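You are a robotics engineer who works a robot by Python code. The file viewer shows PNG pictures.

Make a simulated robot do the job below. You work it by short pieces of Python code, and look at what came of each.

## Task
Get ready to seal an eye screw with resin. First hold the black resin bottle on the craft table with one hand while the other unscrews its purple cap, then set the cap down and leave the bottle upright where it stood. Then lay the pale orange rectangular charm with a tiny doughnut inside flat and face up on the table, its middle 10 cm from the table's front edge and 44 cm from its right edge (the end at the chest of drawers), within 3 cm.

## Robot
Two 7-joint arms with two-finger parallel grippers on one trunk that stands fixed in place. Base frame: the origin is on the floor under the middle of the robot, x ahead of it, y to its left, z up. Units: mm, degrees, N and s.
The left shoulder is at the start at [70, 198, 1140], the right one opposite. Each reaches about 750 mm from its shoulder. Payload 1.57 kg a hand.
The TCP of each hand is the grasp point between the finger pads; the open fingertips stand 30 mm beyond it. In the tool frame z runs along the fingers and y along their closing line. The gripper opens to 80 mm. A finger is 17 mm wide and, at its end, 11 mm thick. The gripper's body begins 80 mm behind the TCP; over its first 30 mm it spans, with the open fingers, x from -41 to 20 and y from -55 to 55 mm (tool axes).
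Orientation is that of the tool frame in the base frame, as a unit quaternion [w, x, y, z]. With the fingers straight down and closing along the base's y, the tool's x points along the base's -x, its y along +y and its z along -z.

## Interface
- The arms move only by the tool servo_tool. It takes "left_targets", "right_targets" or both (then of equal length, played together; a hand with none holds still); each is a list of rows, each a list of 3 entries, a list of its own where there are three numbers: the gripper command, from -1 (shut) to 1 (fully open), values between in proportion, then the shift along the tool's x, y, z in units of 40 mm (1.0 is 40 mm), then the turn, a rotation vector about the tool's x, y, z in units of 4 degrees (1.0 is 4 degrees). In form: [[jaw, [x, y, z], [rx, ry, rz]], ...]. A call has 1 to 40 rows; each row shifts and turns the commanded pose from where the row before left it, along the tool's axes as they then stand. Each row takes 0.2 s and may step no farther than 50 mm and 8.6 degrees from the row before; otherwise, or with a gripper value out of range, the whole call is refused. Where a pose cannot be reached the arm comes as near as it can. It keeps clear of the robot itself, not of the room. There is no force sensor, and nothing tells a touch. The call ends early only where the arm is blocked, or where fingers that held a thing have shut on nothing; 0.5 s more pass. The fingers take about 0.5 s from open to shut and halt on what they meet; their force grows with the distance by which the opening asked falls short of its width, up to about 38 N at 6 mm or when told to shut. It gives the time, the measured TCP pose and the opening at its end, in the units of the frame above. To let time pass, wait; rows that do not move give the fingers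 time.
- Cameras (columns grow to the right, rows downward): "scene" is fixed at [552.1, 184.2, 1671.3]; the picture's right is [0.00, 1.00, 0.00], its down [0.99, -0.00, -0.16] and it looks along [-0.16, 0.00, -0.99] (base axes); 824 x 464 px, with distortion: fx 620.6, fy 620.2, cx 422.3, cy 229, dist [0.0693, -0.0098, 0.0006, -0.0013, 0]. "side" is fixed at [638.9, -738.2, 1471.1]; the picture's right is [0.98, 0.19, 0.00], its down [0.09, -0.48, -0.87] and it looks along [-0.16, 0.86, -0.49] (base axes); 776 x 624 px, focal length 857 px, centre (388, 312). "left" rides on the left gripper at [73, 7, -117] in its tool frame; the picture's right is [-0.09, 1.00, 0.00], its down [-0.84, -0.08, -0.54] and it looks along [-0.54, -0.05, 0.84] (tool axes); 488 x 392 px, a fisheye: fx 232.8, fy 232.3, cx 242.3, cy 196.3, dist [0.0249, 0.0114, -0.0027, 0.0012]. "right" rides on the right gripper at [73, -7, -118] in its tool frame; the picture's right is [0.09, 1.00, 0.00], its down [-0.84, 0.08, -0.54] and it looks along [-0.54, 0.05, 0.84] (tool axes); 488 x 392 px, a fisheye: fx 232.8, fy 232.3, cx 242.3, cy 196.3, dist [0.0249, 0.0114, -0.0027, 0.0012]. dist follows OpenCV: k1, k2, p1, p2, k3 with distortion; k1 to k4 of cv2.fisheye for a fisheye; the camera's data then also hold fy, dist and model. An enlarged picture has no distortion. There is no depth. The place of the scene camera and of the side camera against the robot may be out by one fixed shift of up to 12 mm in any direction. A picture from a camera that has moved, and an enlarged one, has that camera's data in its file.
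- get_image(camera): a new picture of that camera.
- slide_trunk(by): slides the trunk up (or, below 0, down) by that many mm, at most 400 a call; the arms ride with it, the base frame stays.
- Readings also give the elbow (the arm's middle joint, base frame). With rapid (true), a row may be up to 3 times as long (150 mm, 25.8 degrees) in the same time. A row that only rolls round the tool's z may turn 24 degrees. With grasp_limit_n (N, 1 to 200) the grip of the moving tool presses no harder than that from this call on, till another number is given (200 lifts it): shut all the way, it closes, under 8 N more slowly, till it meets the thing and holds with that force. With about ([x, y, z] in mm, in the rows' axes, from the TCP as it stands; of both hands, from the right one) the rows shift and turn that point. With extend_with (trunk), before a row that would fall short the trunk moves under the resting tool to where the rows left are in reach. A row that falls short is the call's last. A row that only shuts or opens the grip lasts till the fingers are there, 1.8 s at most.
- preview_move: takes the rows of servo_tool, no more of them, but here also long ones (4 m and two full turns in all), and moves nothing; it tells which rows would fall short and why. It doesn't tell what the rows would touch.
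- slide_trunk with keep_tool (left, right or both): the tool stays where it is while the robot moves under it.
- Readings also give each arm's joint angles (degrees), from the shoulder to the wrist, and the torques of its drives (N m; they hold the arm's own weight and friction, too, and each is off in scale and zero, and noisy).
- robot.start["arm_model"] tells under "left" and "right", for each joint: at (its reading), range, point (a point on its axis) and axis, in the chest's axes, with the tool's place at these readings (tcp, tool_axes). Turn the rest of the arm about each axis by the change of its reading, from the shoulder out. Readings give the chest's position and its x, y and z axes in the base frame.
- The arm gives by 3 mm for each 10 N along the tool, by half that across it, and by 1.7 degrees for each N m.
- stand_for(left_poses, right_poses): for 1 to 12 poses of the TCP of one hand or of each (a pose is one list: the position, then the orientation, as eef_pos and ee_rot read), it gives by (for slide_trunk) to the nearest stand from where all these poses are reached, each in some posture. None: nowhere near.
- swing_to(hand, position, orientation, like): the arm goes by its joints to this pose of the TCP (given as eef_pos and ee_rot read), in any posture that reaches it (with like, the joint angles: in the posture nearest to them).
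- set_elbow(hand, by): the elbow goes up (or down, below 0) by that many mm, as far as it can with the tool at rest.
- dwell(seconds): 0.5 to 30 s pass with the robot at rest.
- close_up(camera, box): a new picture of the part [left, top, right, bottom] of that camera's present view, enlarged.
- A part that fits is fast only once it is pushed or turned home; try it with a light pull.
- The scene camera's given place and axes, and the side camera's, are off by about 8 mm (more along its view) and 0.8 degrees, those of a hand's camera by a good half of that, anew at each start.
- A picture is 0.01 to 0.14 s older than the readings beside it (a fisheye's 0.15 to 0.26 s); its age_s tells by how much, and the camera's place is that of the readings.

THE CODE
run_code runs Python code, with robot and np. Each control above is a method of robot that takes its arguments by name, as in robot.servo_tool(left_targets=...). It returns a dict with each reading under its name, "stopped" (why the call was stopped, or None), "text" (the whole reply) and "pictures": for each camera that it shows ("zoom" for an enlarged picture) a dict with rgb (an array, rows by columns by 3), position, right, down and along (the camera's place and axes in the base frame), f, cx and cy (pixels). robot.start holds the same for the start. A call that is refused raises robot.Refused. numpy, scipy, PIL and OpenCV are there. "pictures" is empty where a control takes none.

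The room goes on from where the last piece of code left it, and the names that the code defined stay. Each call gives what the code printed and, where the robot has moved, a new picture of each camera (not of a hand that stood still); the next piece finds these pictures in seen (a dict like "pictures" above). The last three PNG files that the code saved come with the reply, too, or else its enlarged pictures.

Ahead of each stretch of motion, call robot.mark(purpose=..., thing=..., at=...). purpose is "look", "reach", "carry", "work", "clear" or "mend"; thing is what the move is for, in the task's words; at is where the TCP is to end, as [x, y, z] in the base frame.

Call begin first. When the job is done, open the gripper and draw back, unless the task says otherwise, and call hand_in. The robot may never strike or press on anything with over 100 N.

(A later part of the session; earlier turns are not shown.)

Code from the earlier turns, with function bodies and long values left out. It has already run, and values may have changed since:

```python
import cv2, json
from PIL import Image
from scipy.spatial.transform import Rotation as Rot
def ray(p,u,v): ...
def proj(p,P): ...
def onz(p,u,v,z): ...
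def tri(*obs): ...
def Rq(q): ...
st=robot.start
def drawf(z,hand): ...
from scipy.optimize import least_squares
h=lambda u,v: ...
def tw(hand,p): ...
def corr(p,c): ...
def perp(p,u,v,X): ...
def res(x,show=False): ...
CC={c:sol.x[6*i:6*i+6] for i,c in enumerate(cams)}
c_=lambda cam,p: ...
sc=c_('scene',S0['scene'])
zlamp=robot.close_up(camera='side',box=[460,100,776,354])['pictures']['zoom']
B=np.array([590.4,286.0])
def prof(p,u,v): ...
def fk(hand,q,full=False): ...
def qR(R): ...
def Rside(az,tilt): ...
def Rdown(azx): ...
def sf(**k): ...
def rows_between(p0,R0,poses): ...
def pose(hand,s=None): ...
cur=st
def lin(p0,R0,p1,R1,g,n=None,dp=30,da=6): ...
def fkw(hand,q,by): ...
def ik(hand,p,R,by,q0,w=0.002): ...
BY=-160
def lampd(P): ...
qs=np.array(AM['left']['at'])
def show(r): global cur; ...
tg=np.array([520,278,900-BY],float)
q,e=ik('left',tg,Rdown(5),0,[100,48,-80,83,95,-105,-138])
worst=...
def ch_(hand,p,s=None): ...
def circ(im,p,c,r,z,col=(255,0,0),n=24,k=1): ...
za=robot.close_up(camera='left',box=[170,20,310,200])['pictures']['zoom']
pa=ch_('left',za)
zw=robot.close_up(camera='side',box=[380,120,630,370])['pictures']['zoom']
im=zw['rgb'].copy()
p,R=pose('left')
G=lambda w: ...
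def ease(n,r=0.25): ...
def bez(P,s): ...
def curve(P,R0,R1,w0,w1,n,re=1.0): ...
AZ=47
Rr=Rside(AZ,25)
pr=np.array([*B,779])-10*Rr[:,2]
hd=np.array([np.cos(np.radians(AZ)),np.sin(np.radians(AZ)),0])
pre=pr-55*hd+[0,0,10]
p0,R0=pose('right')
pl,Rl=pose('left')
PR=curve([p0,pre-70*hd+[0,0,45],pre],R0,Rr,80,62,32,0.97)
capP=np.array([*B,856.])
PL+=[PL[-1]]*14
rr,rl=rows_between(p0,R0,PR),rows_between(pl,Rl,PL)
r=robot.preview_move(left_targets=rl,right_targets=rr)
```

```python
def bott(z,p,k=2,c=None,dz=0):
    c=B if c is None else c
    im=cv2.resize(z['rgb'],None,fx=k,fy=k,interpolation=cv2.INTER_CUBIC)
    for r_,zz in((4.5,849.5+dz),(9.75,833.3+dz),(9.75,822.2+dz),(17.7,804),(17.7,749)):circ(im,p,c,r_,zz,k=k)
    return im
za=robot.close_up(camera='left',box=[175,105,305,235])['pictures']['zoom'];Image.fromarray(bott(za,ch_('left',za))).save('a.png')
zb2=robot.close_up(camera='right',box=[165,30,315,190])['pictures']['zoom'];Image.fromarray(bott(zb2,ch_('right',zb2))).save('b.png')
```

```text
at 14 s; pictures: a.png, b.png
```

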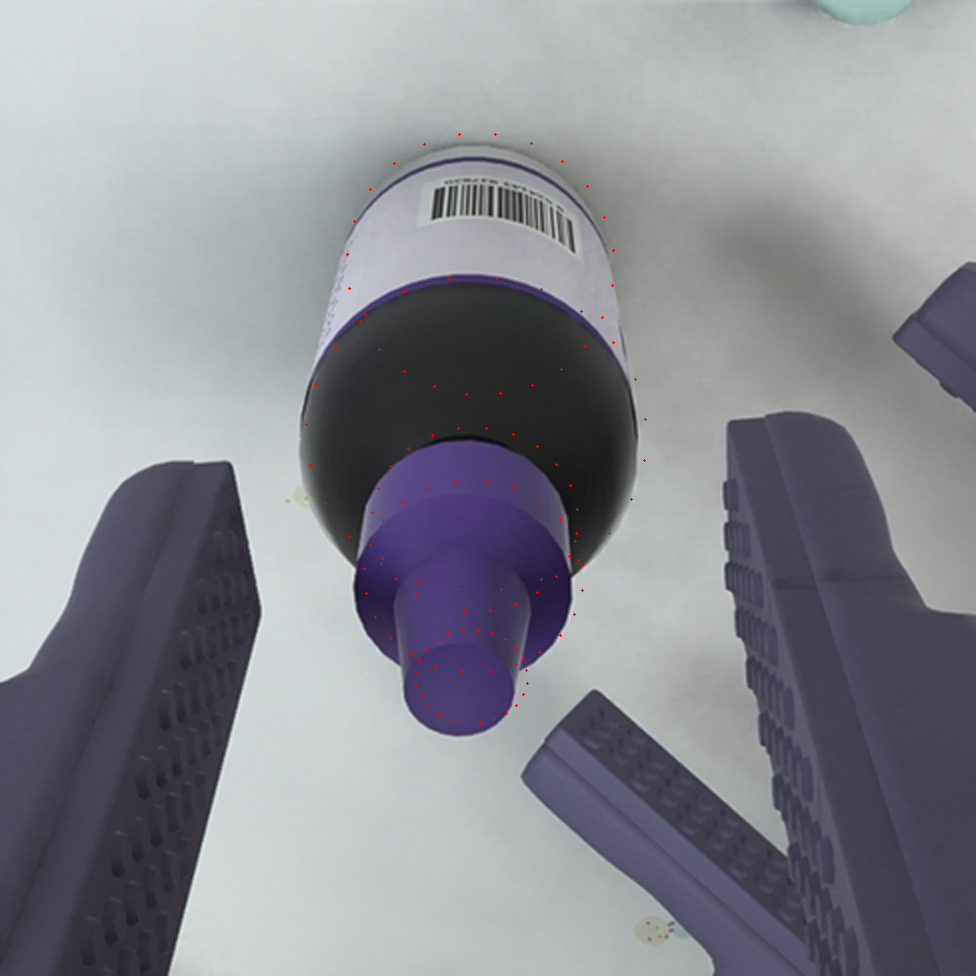

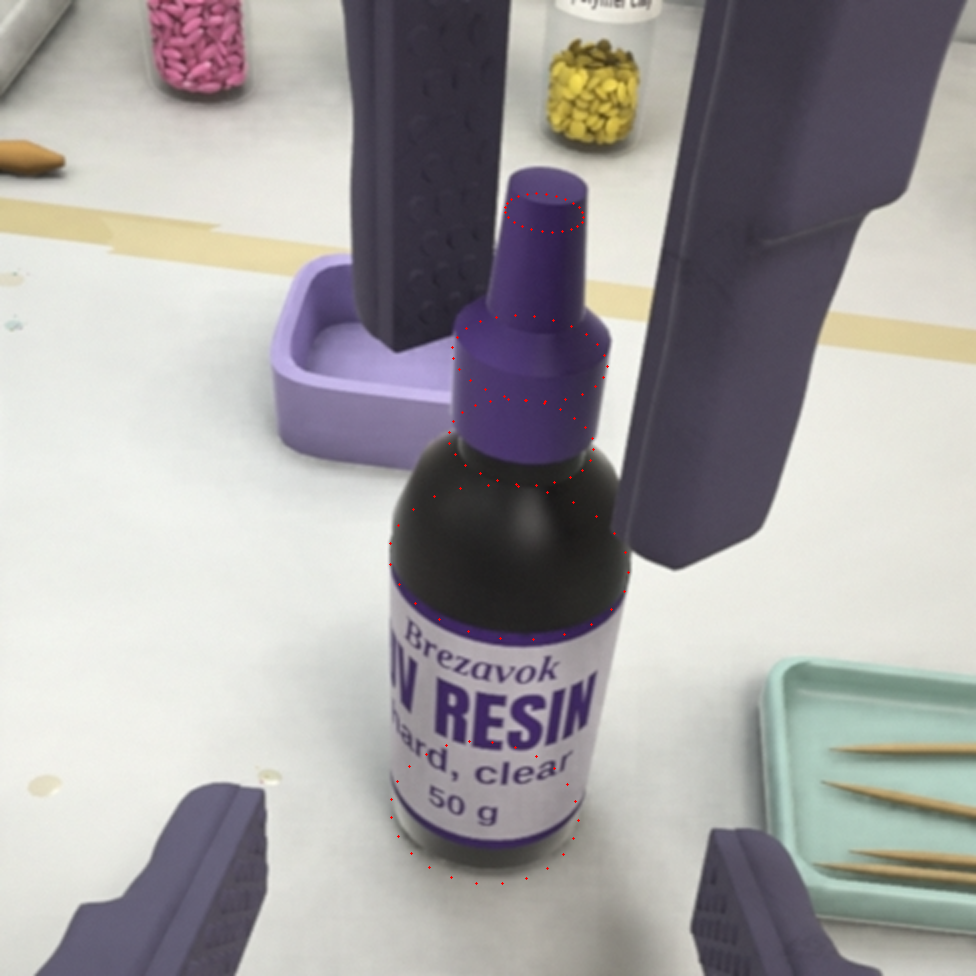

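```python
p0,R0=pose('right')
goal=pr+[0,0,2]+1.5*hd+0.3*Rr[:,1]
PR=curve([p0,goal],R0,Rr,62,62,7)+[(goal,Rr,G(62)),(goal,Rr,-1)]
rr=rows_between(p0,R0,PR)
r=robot.preview_move(right_targets=rr);print(r['text'])
if 'every row is in reach' in r['text']:
    robot.mark(purpose='reach',thing='black resin bottle',at=goal.tolist())
    show(robot.servo_tool(right_targets=rr,grasp_limit_n=30));print(goal)
    za=robot.close_up(camera='left',box=[175,105,305,235])['pictures']['zoom'];Image.fromarray(bott(za,ch_('left',za))).save('a.png')
    zb2=robot.close_up(camera='right',box=[160,60,320,220])['pictures']['zoom'];Image.fromarray(bott(zb2,ch_('right',zb2))).save('b.png')
```

```text
every row is in reach
stopped None
clock: 17.0
left_eef_pos: [591.8, 284.9, 853.7]
left_ee_rot: [0.002, 1.0, -0.027, -0.001]
left_grip_width: 44.0
left_joint angles: [96.8, 30.4, -82.9, 50.5, 88.1, -101.8, -162.7]
left_joint torques: [14.26, -0.46, 3.9, -0.64, -0.83, -0.11, 0.09]
left_elbow: [297.4, 300.1, 1009.4]
right_eef_pos: [586.6, 281.0, 785.5]
right_ee_rot: [-0.214, 0.773, 0.339, 0.491]
right_grip_width: 33.5
right_joint angles: [77.2, -19.5, -89.6, 28.3, -104.5, 16.7, 4.9]
right_joint torques: [10.49, -1.34, 1.92, -1.09, 0.78, -0.24, -0.01]
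right_elbow: [290.8, -87.8, 930.3]
right joints allow a turn about the tool's z of: [170.0, -180.0]
trunk travel left (down, up): [-553.0, 387.0]
chest position: [3.7, 1.5, 977.9]
chest axes: [[1.0, 0.0, -0.0032], [0.0, 1.0, -0.0014], [0.0032, 0.0014, 1.0]]
[585.46139941 280.2641155  785.22618262]
at 17 s; pictures: scene, right, side, a.png, b.png
```

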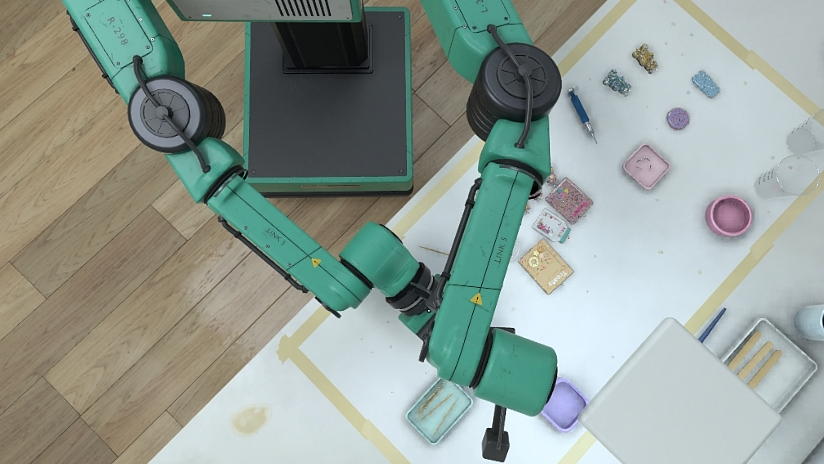

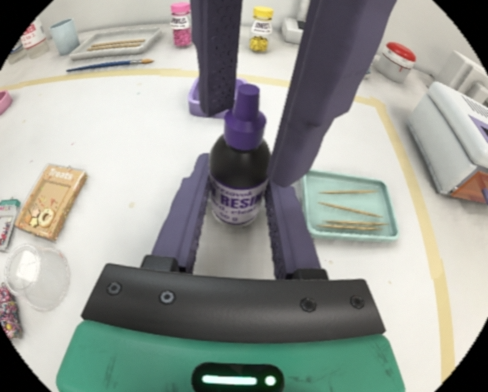

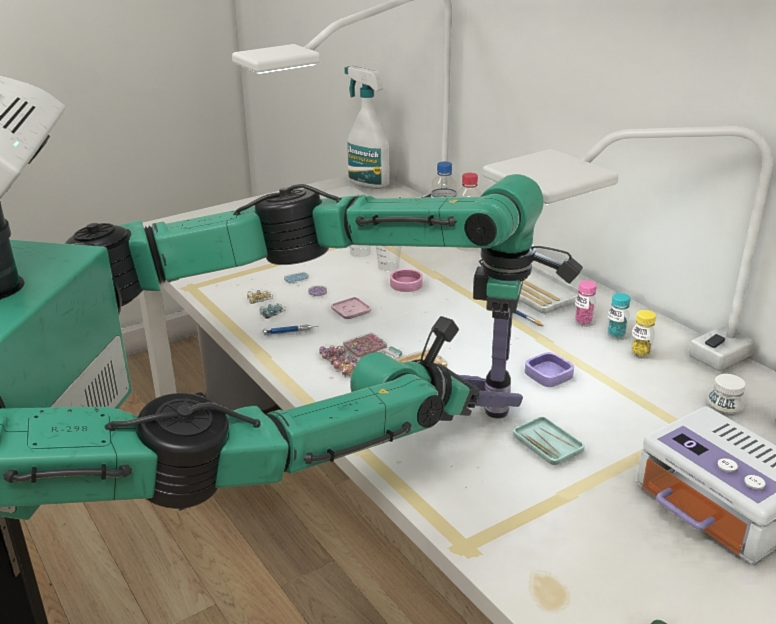

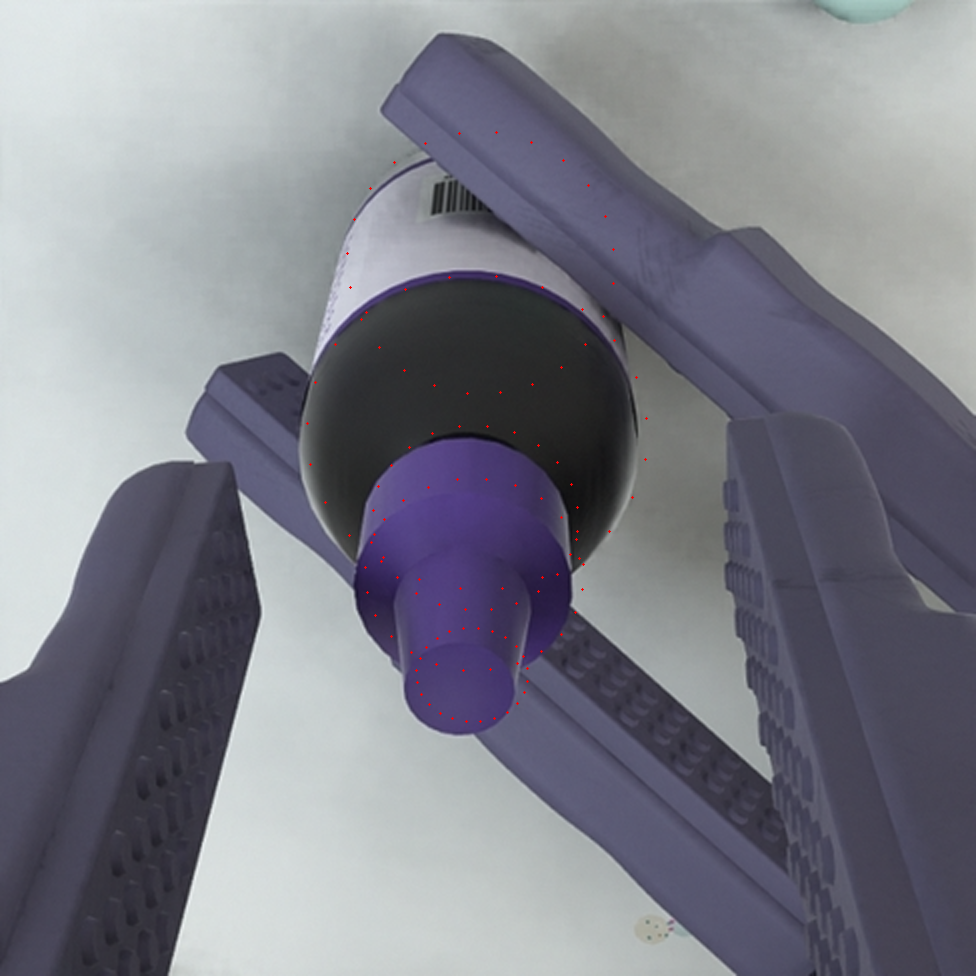

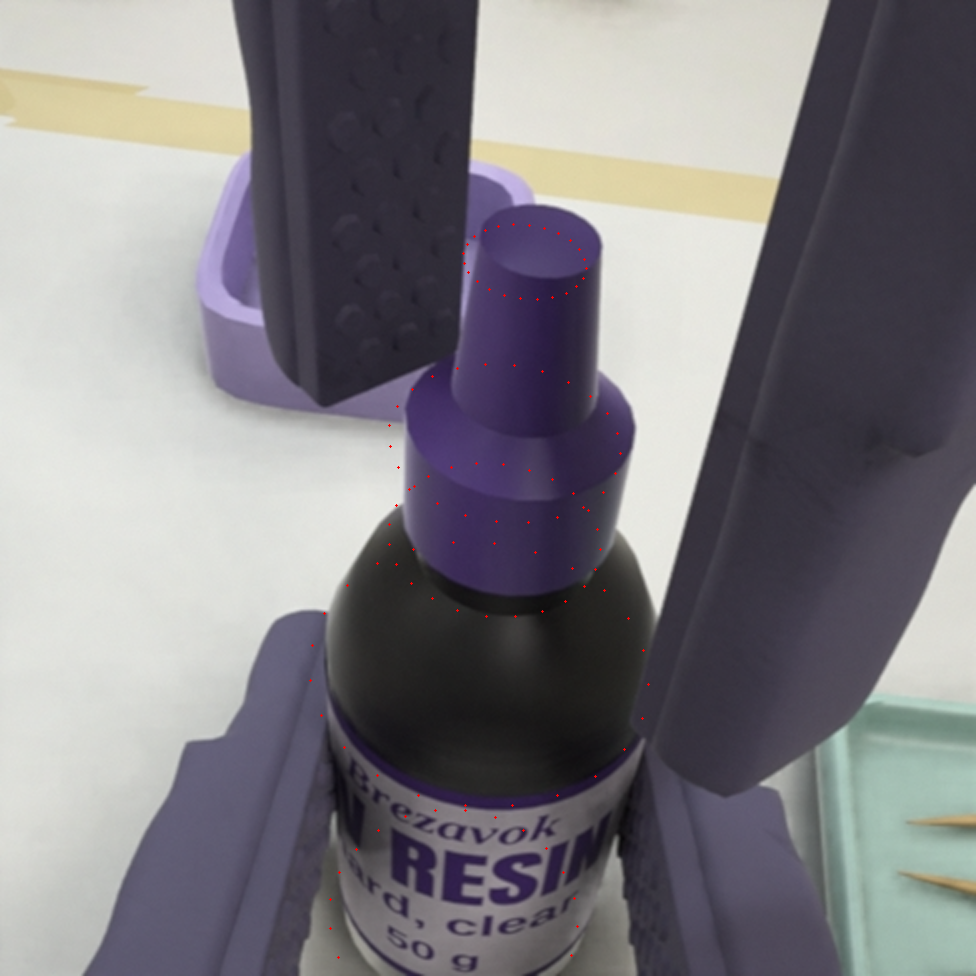

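```python
pl,Rl=pose('left');pL=ch_('left',za);pRr=ch_('right',zb2)
def f(x):
    cr=corr(pRr,np.r_[x[3:6],0,0,0]);X=x[:3]
    return np.concatenate([perp(cr,*h(325,407),pl+Rl@[-8.5,-22.7,30]),perp(cr,*h(635,732),pl+Rl@[-8.5,22.7,30]),perp(cr,*h(541,241),X),perp(pL,*h(459,689),X),x[3:6]*0.05])
s=least_squares(f,np.r_[B,849.5,0,0,0]);print(s.x.round(1),s.fun.round(2),(s.x[:3]-pl).round(1))
zs=robot.close_up(camera='side',box=[440,320,560,430])['pictures']['zoom']
```

```text
[589.5 287.2 849.8  -1.5   1.8  -1.4] [-0.12 -0.04 -0.13  0.15 -0.01  0.09 -0.03  0.06  0.03  0.03 -0.06 -0.03 -0.08  0.09 -0.07] [-2.3  2.3 -3.9]
at 17 s; pictures: 077_zoom.png
```

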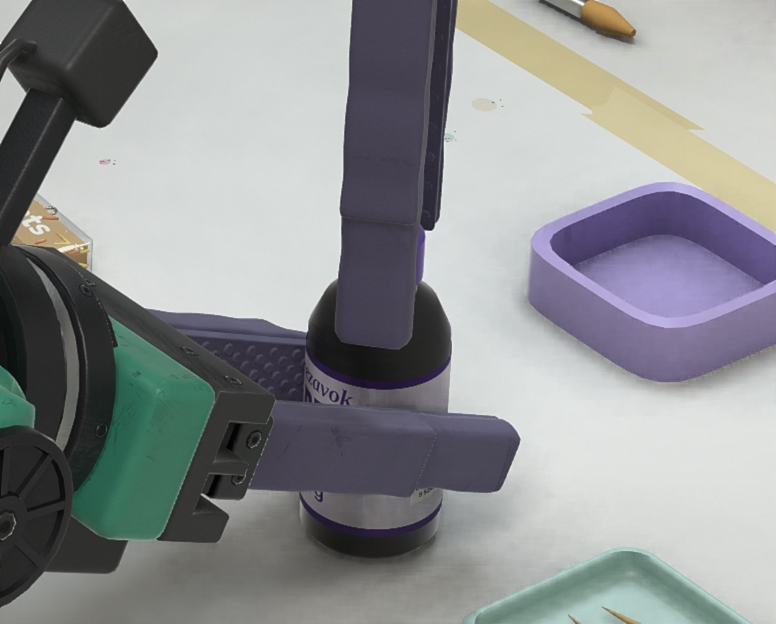

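```python
g=pl+[-1.8,2.0,0]
PL=[(g,Rl,G(44)),(g,Rl,G(36)),(g,Rl,-1)]
robot.mark(purpose='reach',thing='purple cap',at=g.tolist())
show(robot.servo_tool(left_targets=rows_between(pl,Rl,PL)))
za=robot.close_up(camera='left',box=[175,105,305,235])['pictures']['zoom']
zb3=robot.close_up(camera='right',box=[160,60,320,220])['pictures']['zoom']
zs=robot.close_up(camera='side',box=[440,320,560,430])['pictures']['zoom']
```

```text
stopped None
clock: 18.2
left_eef_pos: [589.7, 285.9, 855.2]
left_ee_rot: [0.0, 1.0, -0.026, -0.003]
left_grip_width: 19.5
left_joint angles: [96.8, 31.2, -82.9, 51.8, 88.0, -102.1, -162.2]
left_joint torques: [15.14, -0.73, 4.28, -0.63, -0.9, 0.28, 0.05]
left_elbow: [297.7, 304.5, 1008.4]
right_eef_pos: [586.6, 280.9, 785.4]
right_ee_rot: [-0.215, 0.775, 0.336, 0.49]
right_grip_width: 33.5
right_joint angles: [77.3, -19.6, -89.6, 28.2, -104.5, 16.9, 5.1]
right_joint torques: [10.28, -3.16, 1.44, 0.5, 0.79, -0.26, 0.04]
right_elbow: [287.3, -88.1, 927.8]
left joints allow a turn about the tool's z of: [10.0, -330.0]
trunk travel left (down, up): [-553.0, 387.0]
chest position: [3.9, 1.3, 977.9]
chest axes: [[1.0, 0.0, -0.0033], [0.0, 1.0, -0.0013], [0.0033, 0.0013, 1.0]]
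at 18 s; pictures: scene, left, side, 079_zoom.png, 080_zoom.png, 081_zoom.png
```

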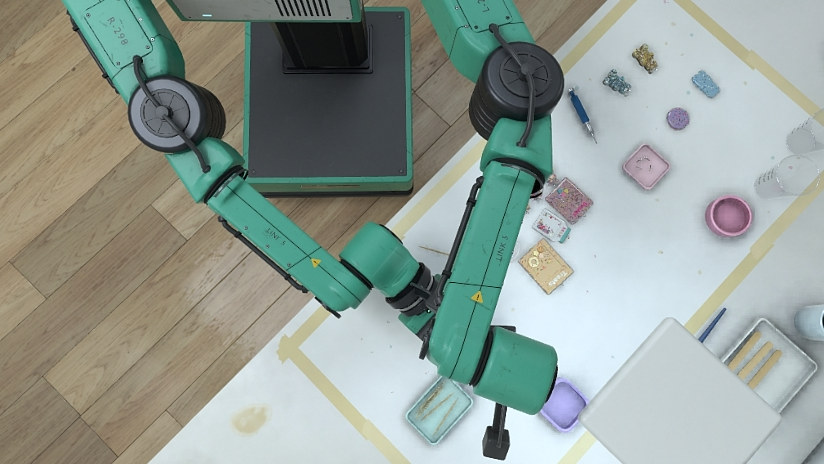

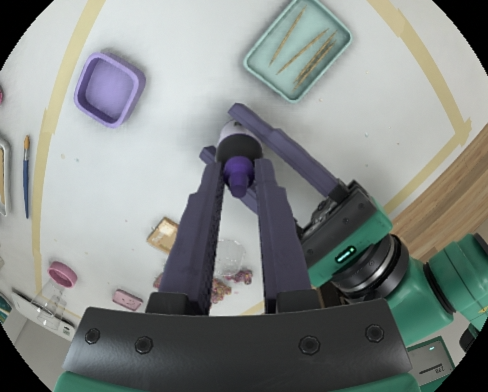

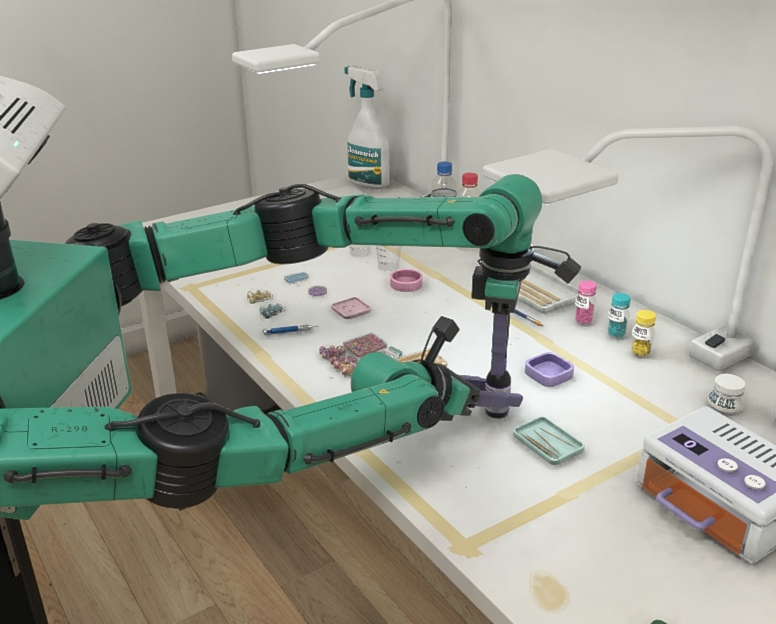

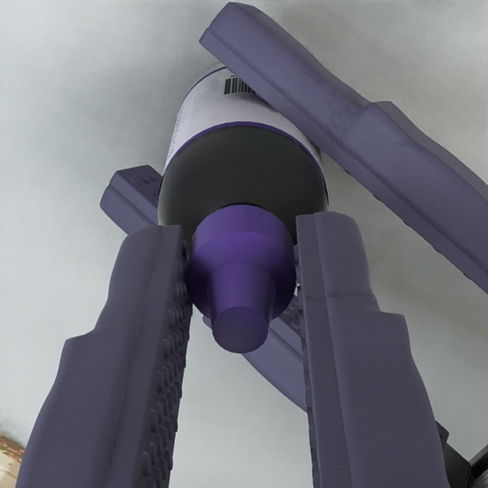

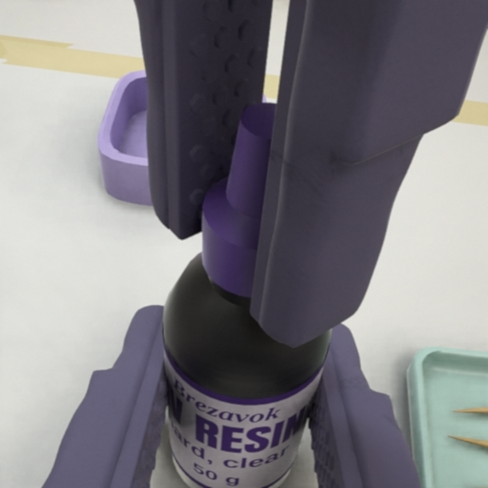

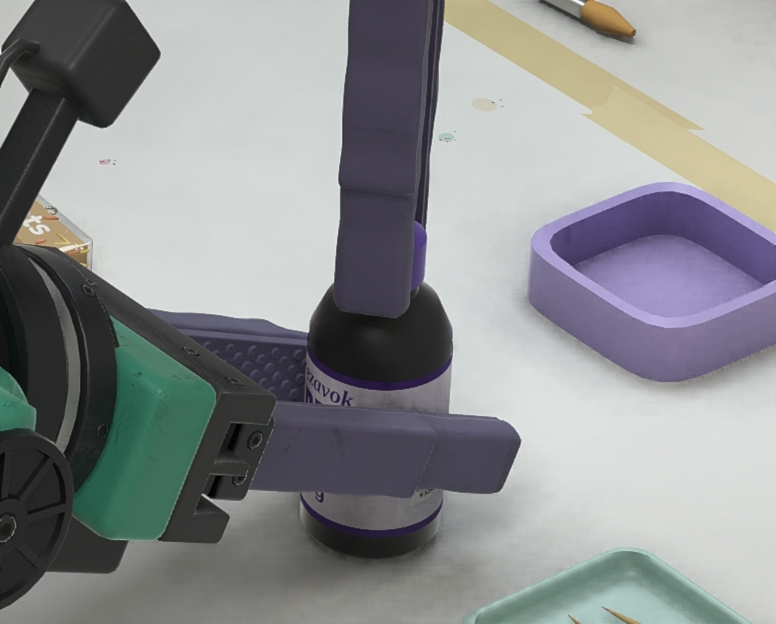

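```python
rows=[[-1,[0,0,-2.4/40/40],[0,0,-8.1/4]] for _ in range(40)]
r=robot.preview_move(left_targets=rows);print(r['text'])
if 'every row is in reach' in r['text']:
    robot.mark(purpose='work',thing='purple cap',at=(pose('left')[0]+[0,0,2.4]).tolist())
    show(robot.servo_tool(left_targets=rows))
    za=robot.close_up(camera='left',box=[175,105,305,235])['pictures']['zoom']
    zb3=robot.close_up(camera='right',box=[160,60,320,220])['pictures']['zoom']
    zs=robot.close_up(camera='side',box=[440,320,560,430])['pictures']['zoom']
```

```text
every row is in reach
stopped None
clock: 26.5
left_eef_pos: [589.2, 287.6, 858.2]
left_ee_rot: [-0.002, 0.944, -0.331, 0.0]
left_grip_width: 19.4
left_joint angles: [95.9, 32.0, -80.8, 53.4, 86.3, -102.7, 162.8]
left_joint torques: [16.88, 0.3, 5.59, 0.16, -0.86, -0.51, 0.12]
left_elbow: [296.7, 306.1, 1008.5]
right_eef_pos: [587.3, 283.0, 788.6]
right_ee_rot: [-0.215, 0.773, 0.338, 0.492]
right_grip_width: 33.5
right_joint angles: [77.1, -19.6, -89.6, 28.2, -104.5, 16.5, 4.8]
right_joint torques: [9.05, -0.86, 0.66, -1.75, 0.47, 0.21, 0.16]
right_elbow: [286.9, -88.6, 929.5]
left joints allow a turn about the tool's z of: [330.0, -10.0]
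trunk travel left (down, up): [-553.0, 387.0]
chest position: [3.4, 1.2, 981.2]
chest axes: [[1.0, 0.0, -0.0037], [0.0, 1.0, -0.0013], [0.0037, 0.0013, 1.0]]
at 26 s; pictures: scene, left, side, 085_zoom.png, 086_zoom.png, 087_zoom.png
```

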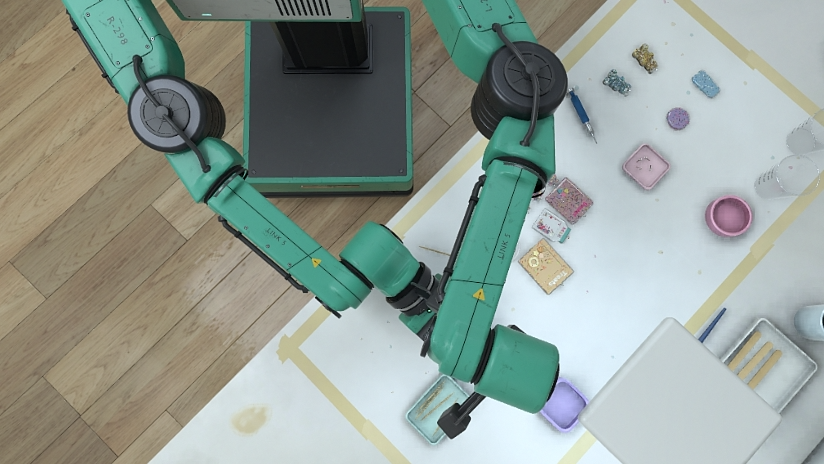

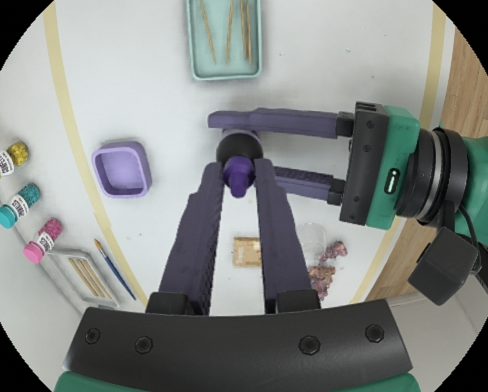

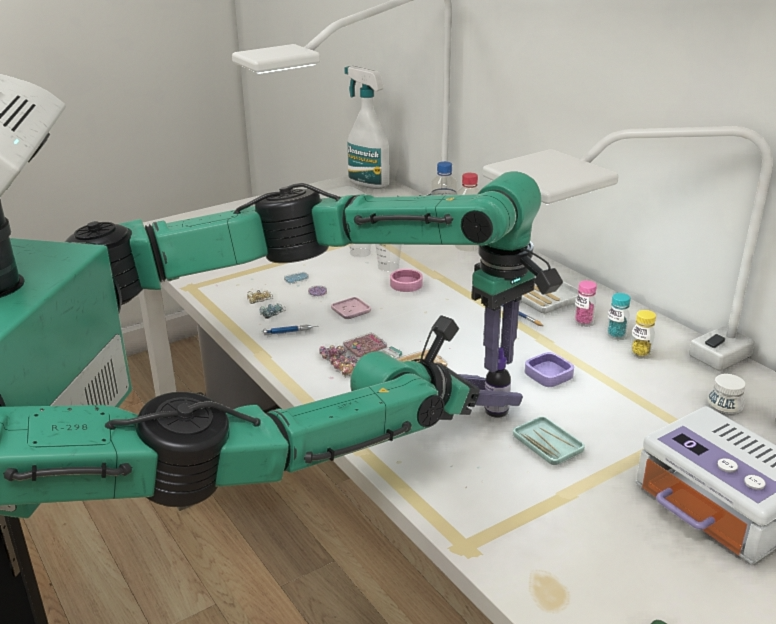

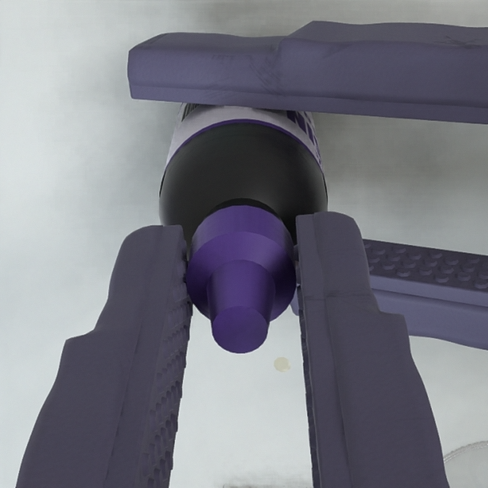

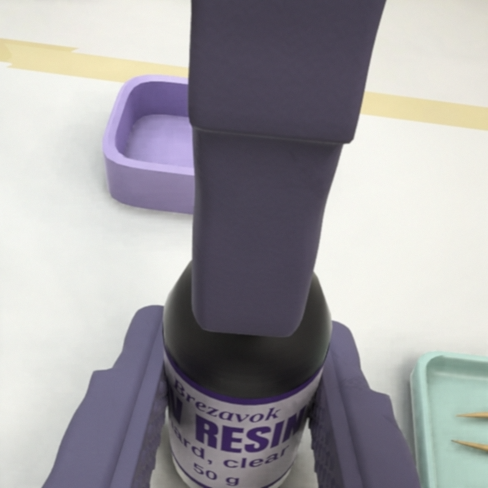

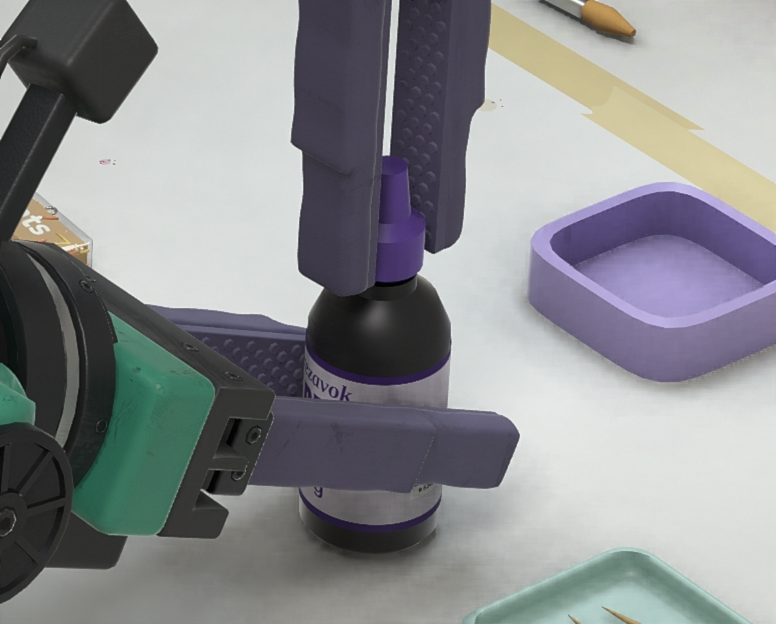

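```python
back=[[G(34),[0,0,0],[0,0,0]]]+[[G(34),[0,0,0],[0,0,float(d)/4]] for d in np.diff(np.r_[0,ease(17,0.15)])*324]
grip=[[G(34),[0,0,1.0/40],[0,0,0]],[-1,[0,0,0],[0,0,0]]]
robot.mark(purpose='work',thing='purple cap',at=(pose('left')[0]+[0,0,1.4]).tolist())
show(robot.servo_tool(left_targets=back+grip))
zs0=robot.close_up(camera='side',box=[440,320,560,430])['pictures']['zoom']
assert 17.5<cur['left_grip_width']<21 and not cur['stopped']
r=robot.preview_move(left_targets=rows);print(r['text'])
if 'every row is in reach' in r['text']:
    show(robot.servo_tool(left_targets=rows))
    zb3=robot.close_up(camera='right',box=[160,60,320,220])['pictures']['zoom']
    zs=robot.close_up(camera='side',box=[440,320,560,430])['pictures']['zoom']
```

```text
stopped None
clock: 31.6
left_eef_pos: [588.5, 286.1, 857.0]
left_ee_rot: [0.002, 1.0, -0.025, -0.003]
left_grip_width: 19.7
left_joint angles: [96.9, 31.1, -82.8, 51.5, 88.2, -102.2, -162.4]
left_joint torques: [14.75, -0.56, 4.13, -0.72, -1.0, 0.3, 0.09]
left_elbow: [295.0, 305.1, 1010.7]
right_eef_pos: [586.6, 283.2, 786.1]
right_ee_rot: [-0.215, 0.775, 0.337, 0.489]
right_grip_width: 33.5
right_joint angles: [76.8, -19.8, -89.4, 27.7, -104.0, 16.7, 4.2]
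right_joint torques: [10.21, -2.46, 1.54, -0.34, 0.72, -0.29, 0.02]
right_elbow: [286.9, -88.6, 929.5]
left joints allow a turn about the tool's z of: [10.0, -330.0]
trunk travel left (down, up): [-553.0, 387.0]
chest position: [3.4, 1.0, 980.3]
chest axes: [[1.0, 0.0001, -0.003], [-0.0001, 1.0, -0.0013], [0.003, 0.0013, 1.0]]
every row is in reach
stopped None
clock: 40.0
left_eef_pos: [588.8, 286.1, 862.0]
left_ee_rot: [0.002, 0.944, -0.33, -0.002]
left_grip_width: 19.7
left_joint angles: [97.4, 31.0, -82.5, 51.2, 88.1, -102.8, 161.9]
left_joint torques: [13.4, 0.43, 4.05, -0.19, -0.8, -0.18, 0.11]
left_elbow: [296.2, 300.6, 1011.7]
right_eef_pos: [586.7, 283.1, 786.1]
right_ee_rot: [-0.214, 0.775, 0.337, 0.491]
right_grip_width: 33.5
right_joint angles: [77.1, -19.7, -89.6, 28.1, -104.3, 16.8, 4.7]
right_joint torques: [10.17, -2.45, 1.59, -1.2, 0.67, -0.52, 0.1]
right_elbow: [293.0, -87.5, 928.7]
left joints allow a turn about the tool's z of: [330.0, -10.0]
trunk travel left (down, up): [-553.0, 387.0]
chest position: [3.9, 1.6, 979.5]
chest axes: [[1.0, 0.0, -0.0032], [0.0, 1.0, -0.0011], [0.0032, 0.0011, 1.0]]
at 40 s; pictures: scene, left, side, 090_zoom.png, 093_zoom.png, 094_zoom.png
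```

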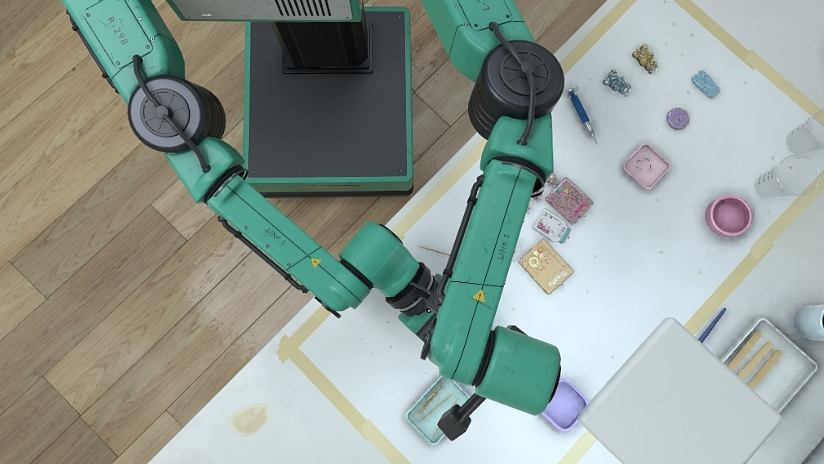

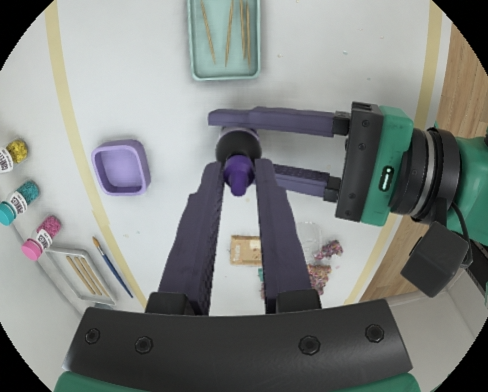

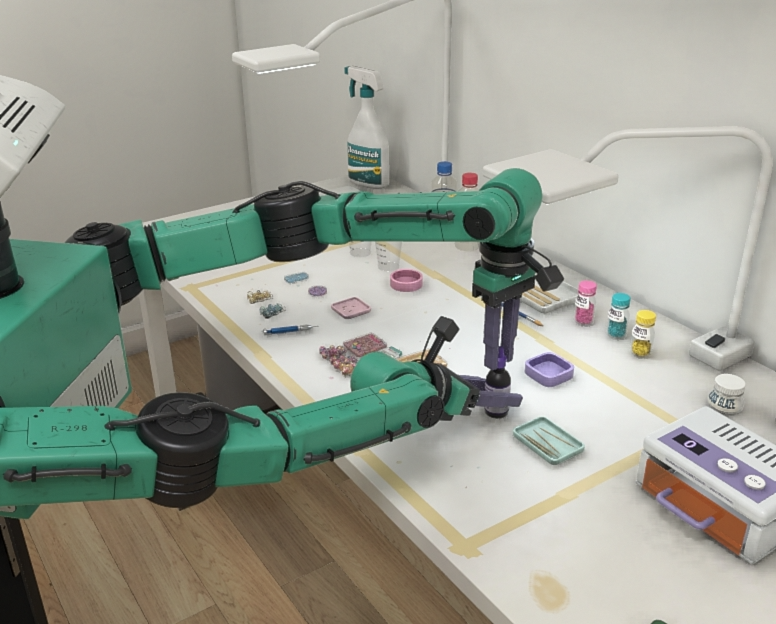

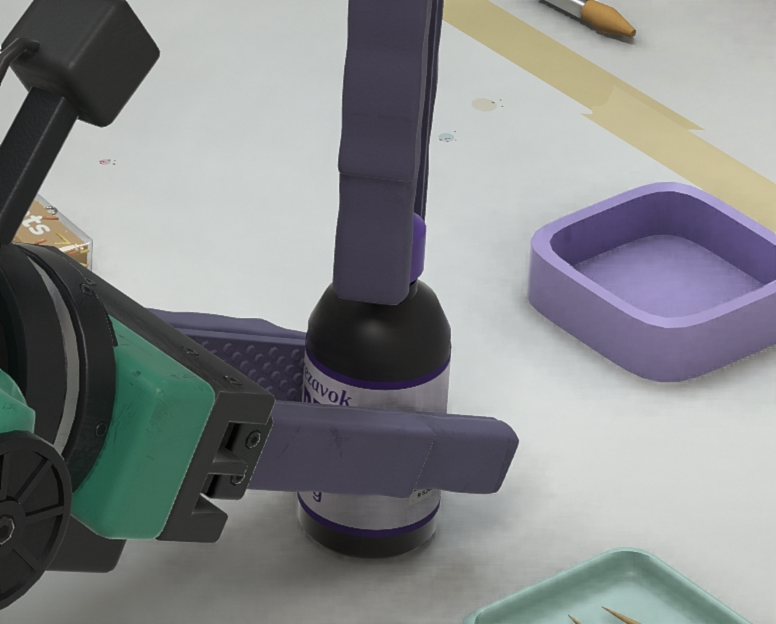

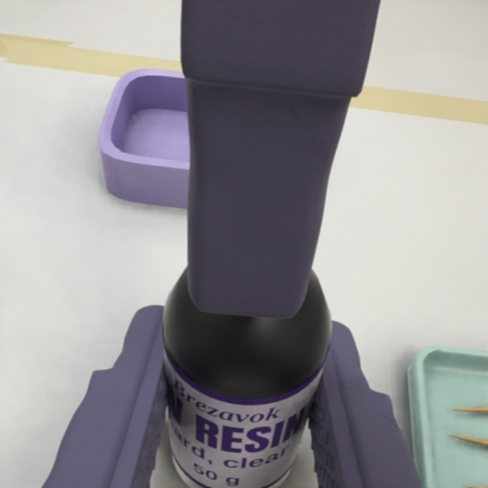

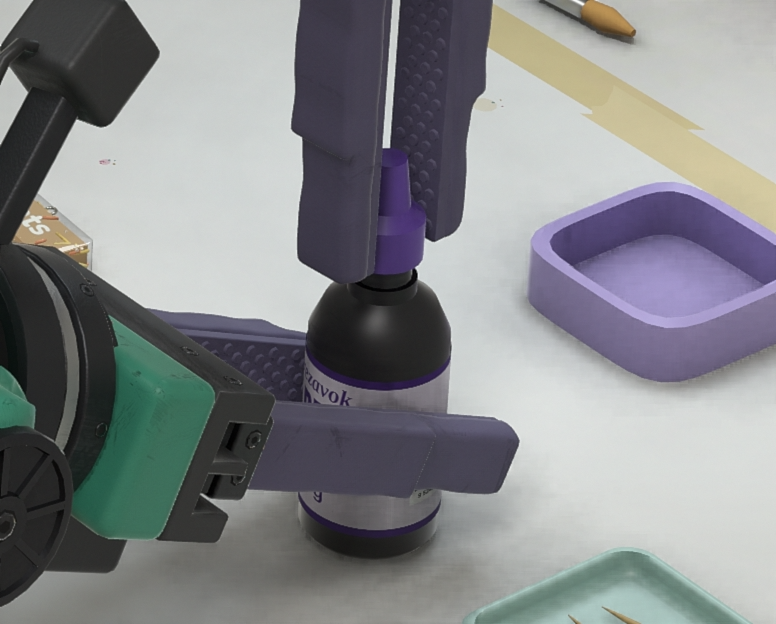

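```python
robot.mark(purpose='carry',thing='purple cap',at=(pose('left')[0]+[0,0,29]).tolist())
show(robot.servo_tool(left_targets=[[-1,[0,0,-2/40],[0,0,0]],[-1,[0,0,-3/40],[0,0,0]]]))
zs=robot.close_up(camera='side',box=[440,320,560,430])['pictures']['zoom']
```

```text
stopped None
clock: 40.6
left_eef_pos: [588.8, 288.0, 866.7]
left_ee_rot: [0.002, 0.944, -0.331, -0.001]
left_grip_width: 19.7
left_joint angles: [97.9, 30.6, -82.3, 50.3, 88.0, -103.3, 161.2]
left_joint torques: [14.49, -0.43, 3.86, -0.69, -0.84, -0.17, 0.08]
left_elbow: [296.7, 299.7, 1017.7]
right_eef_pos: [586.6, 283.1, 786.1]
right_ee_rot: [-0.214, 0.775, 0.337, 0.491]
right_grip_width: 33.5
right_joint angles: [77.1, -19.7, -89.6, 28.1, -104.4, 16.8, 4.7]
right_joint torques: [10.37, -2.4, 1.68, -0.56, 0.81, -0.43, 0.07]
right_elbow: [293.0, -87.5, 928.7]
left joints allow a turn about the tool's z of: [330.0, -10.0]
trunk travel left (down, up): [-553.0, 387.0]
chest position: [3.8, 1.7, 979.5]
chest axes: [[1.0, 0.0, -0.0031], [0.0, 1.0, -0.0012], [0.0031, 0.0012, 1.0]]
at 41 s; pictures: scene, left, side, 097_zoom.png
```

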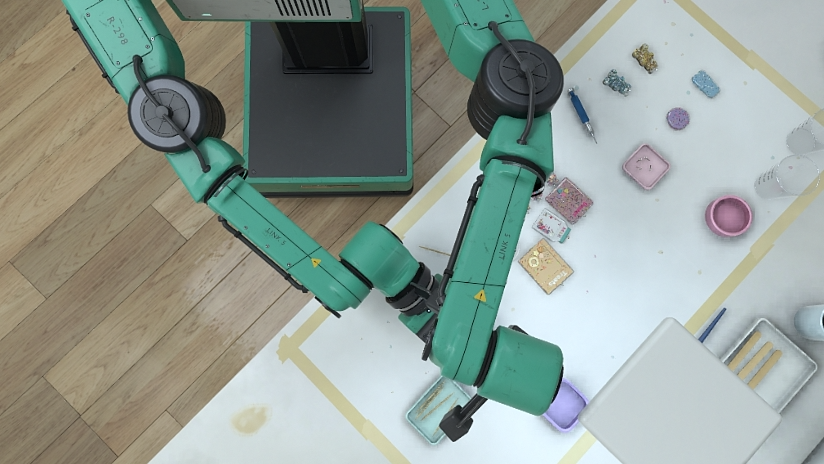

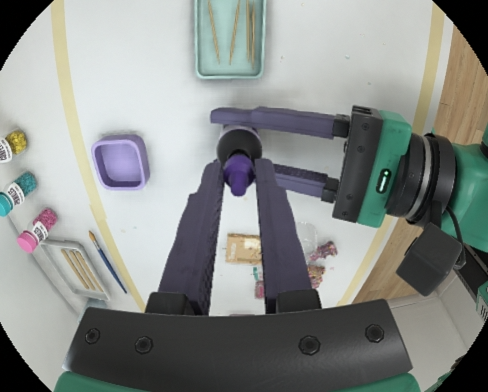

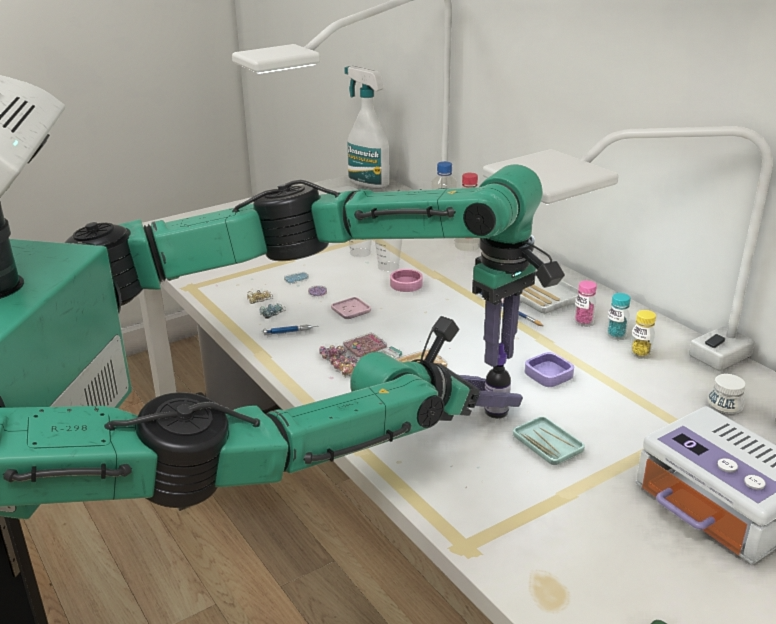

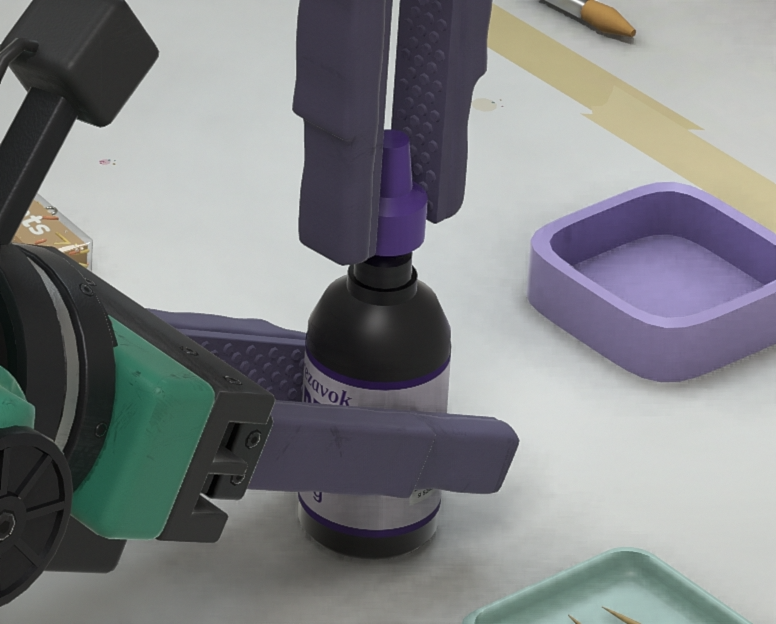

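```python
from scipy.interpolate import PchipInterpolator
def via(W,n,g,r=0.25):
    # W rows: x,y,z,azimuth of tool x (fingers down); optional 5th = opening
    W=np.array(W,float);d=np.linalg.norm(np.diff(W[:,:3],axis=0),axis=1);d=np.maximum(d,np.abs(np.diff(W[:,3]))*1.3)
    s=np.r_[0,np.cumsum(d)]/d.sum();f=PchipInterpolator(s,W)
    return [(a[:3],Rdown(a[3]),g if len(a)<5 else G(a[4])) for a in f(ease(n,r))]
def azof(R):return np.degrees(np.arctan2(R[1,0],R[0,0]))%360
pl,Rl=pose('left');a0=azof(Rl);x,y=pl[:2]
capS=np.array([528,340,781.8])
PL=via([[*pl,a0],[x,y,886,a0-8],[x-14,y+12,895,a0-24],[555,317,888,a0-55],[532,337,860,a0-88],[528,340,825,221],[*capS,221]],26,-1,0.22)
rl=rows_between(pl,Rl,PL);print(max(np.linalg.norm(a[2])*4 for a in rl),[round(np.linalg.norm(a[1])*40,1) for a in rl])
r=robot.preview_move(left_targets=rl);print(r['text'])
if 'every row is in reach' in r['text']:
    robot.mark(purpose='carry',thing='purple cap',at=capS.tolist())
    show(robot.servo_tool(left_targets=rl))
    za=robot.close_up(camera='left',box=[175,105,305,235])['pictures']['zoom']
    zb3=robot.close_up(camera='right',box=[60,80,290,260])['pictures']['zoom']
    zs=robot.close_up(camera='side',box=[410,320,540,430])['pictures']['zoom']
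```

```text
8.580467613610029 [np.float64(1.1), np.float64(3.2), np.float64(5.0), np.float64(6.0), np.float64(5.5), np.float64(10.1), np.float64(10.4), np.float64(6.9), np.float64(6.4), np.float64(6.5), np.float64(7.0), np.float64(8.9), np.float64(10.6), np.float64(10.7), np.float64(9.5), np.float64(8.8), np.float64(10.0), np.float64(10.5), np.float64(10.2), np.float64(9.9), np.float64(9.6), np.float64(7.8), np.float64(6.1), np.float64(4.4), np.float64(2.6), np.float64(0.9)]
every row is in reach
stopped None
clock: 46.7
left_eef_pos: [528.4, 338.4, 780.5]
left_ee_rot: [0.003, -0.351, 0.936, 0.0]
left_grip_width: 19.7
left_joint angles: [87.0, 56.0, -83.3, 83.3, 87.4, -93.7, 68.1]
left_joint torques: [10.41, 0.62, 5.17, -0.62, -0.91, -0.05, 0.11]
left_elbow: [231.5, 389.4, 971.6]
right_eef_pos: [586.2, 283.0, 786.1]
right_ee_rot: [-0.214, 0.775, 0.337, 0.491]
right_grip_width: 33.5
right_joint angles: [77.0, -19.6, -89.5, 28.1, -104.3, 16.7, 4.6]
right_joint torques: [10.45, -2.51, 1.96, -1.08, 0.8, -0.51, 0.02]
right_elbow: [293.0, -87.5, 928.7]
left joints allow a turn about the tool's z of: [240.0, -100.0]
trunk travel left (down, up): [-553.0, 387.0]
chest position: [3.4, 1.1, 979.2]
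chest axes: [[1.0, 0.0, -0.0025], [0.0, 1.0, -0.0013], [0.0025, 0.0013, 1.0]]
at 47 s; pictures: scene, left, side, 101_zoom.png, 102_zoom.png, 103_zoom.png
```

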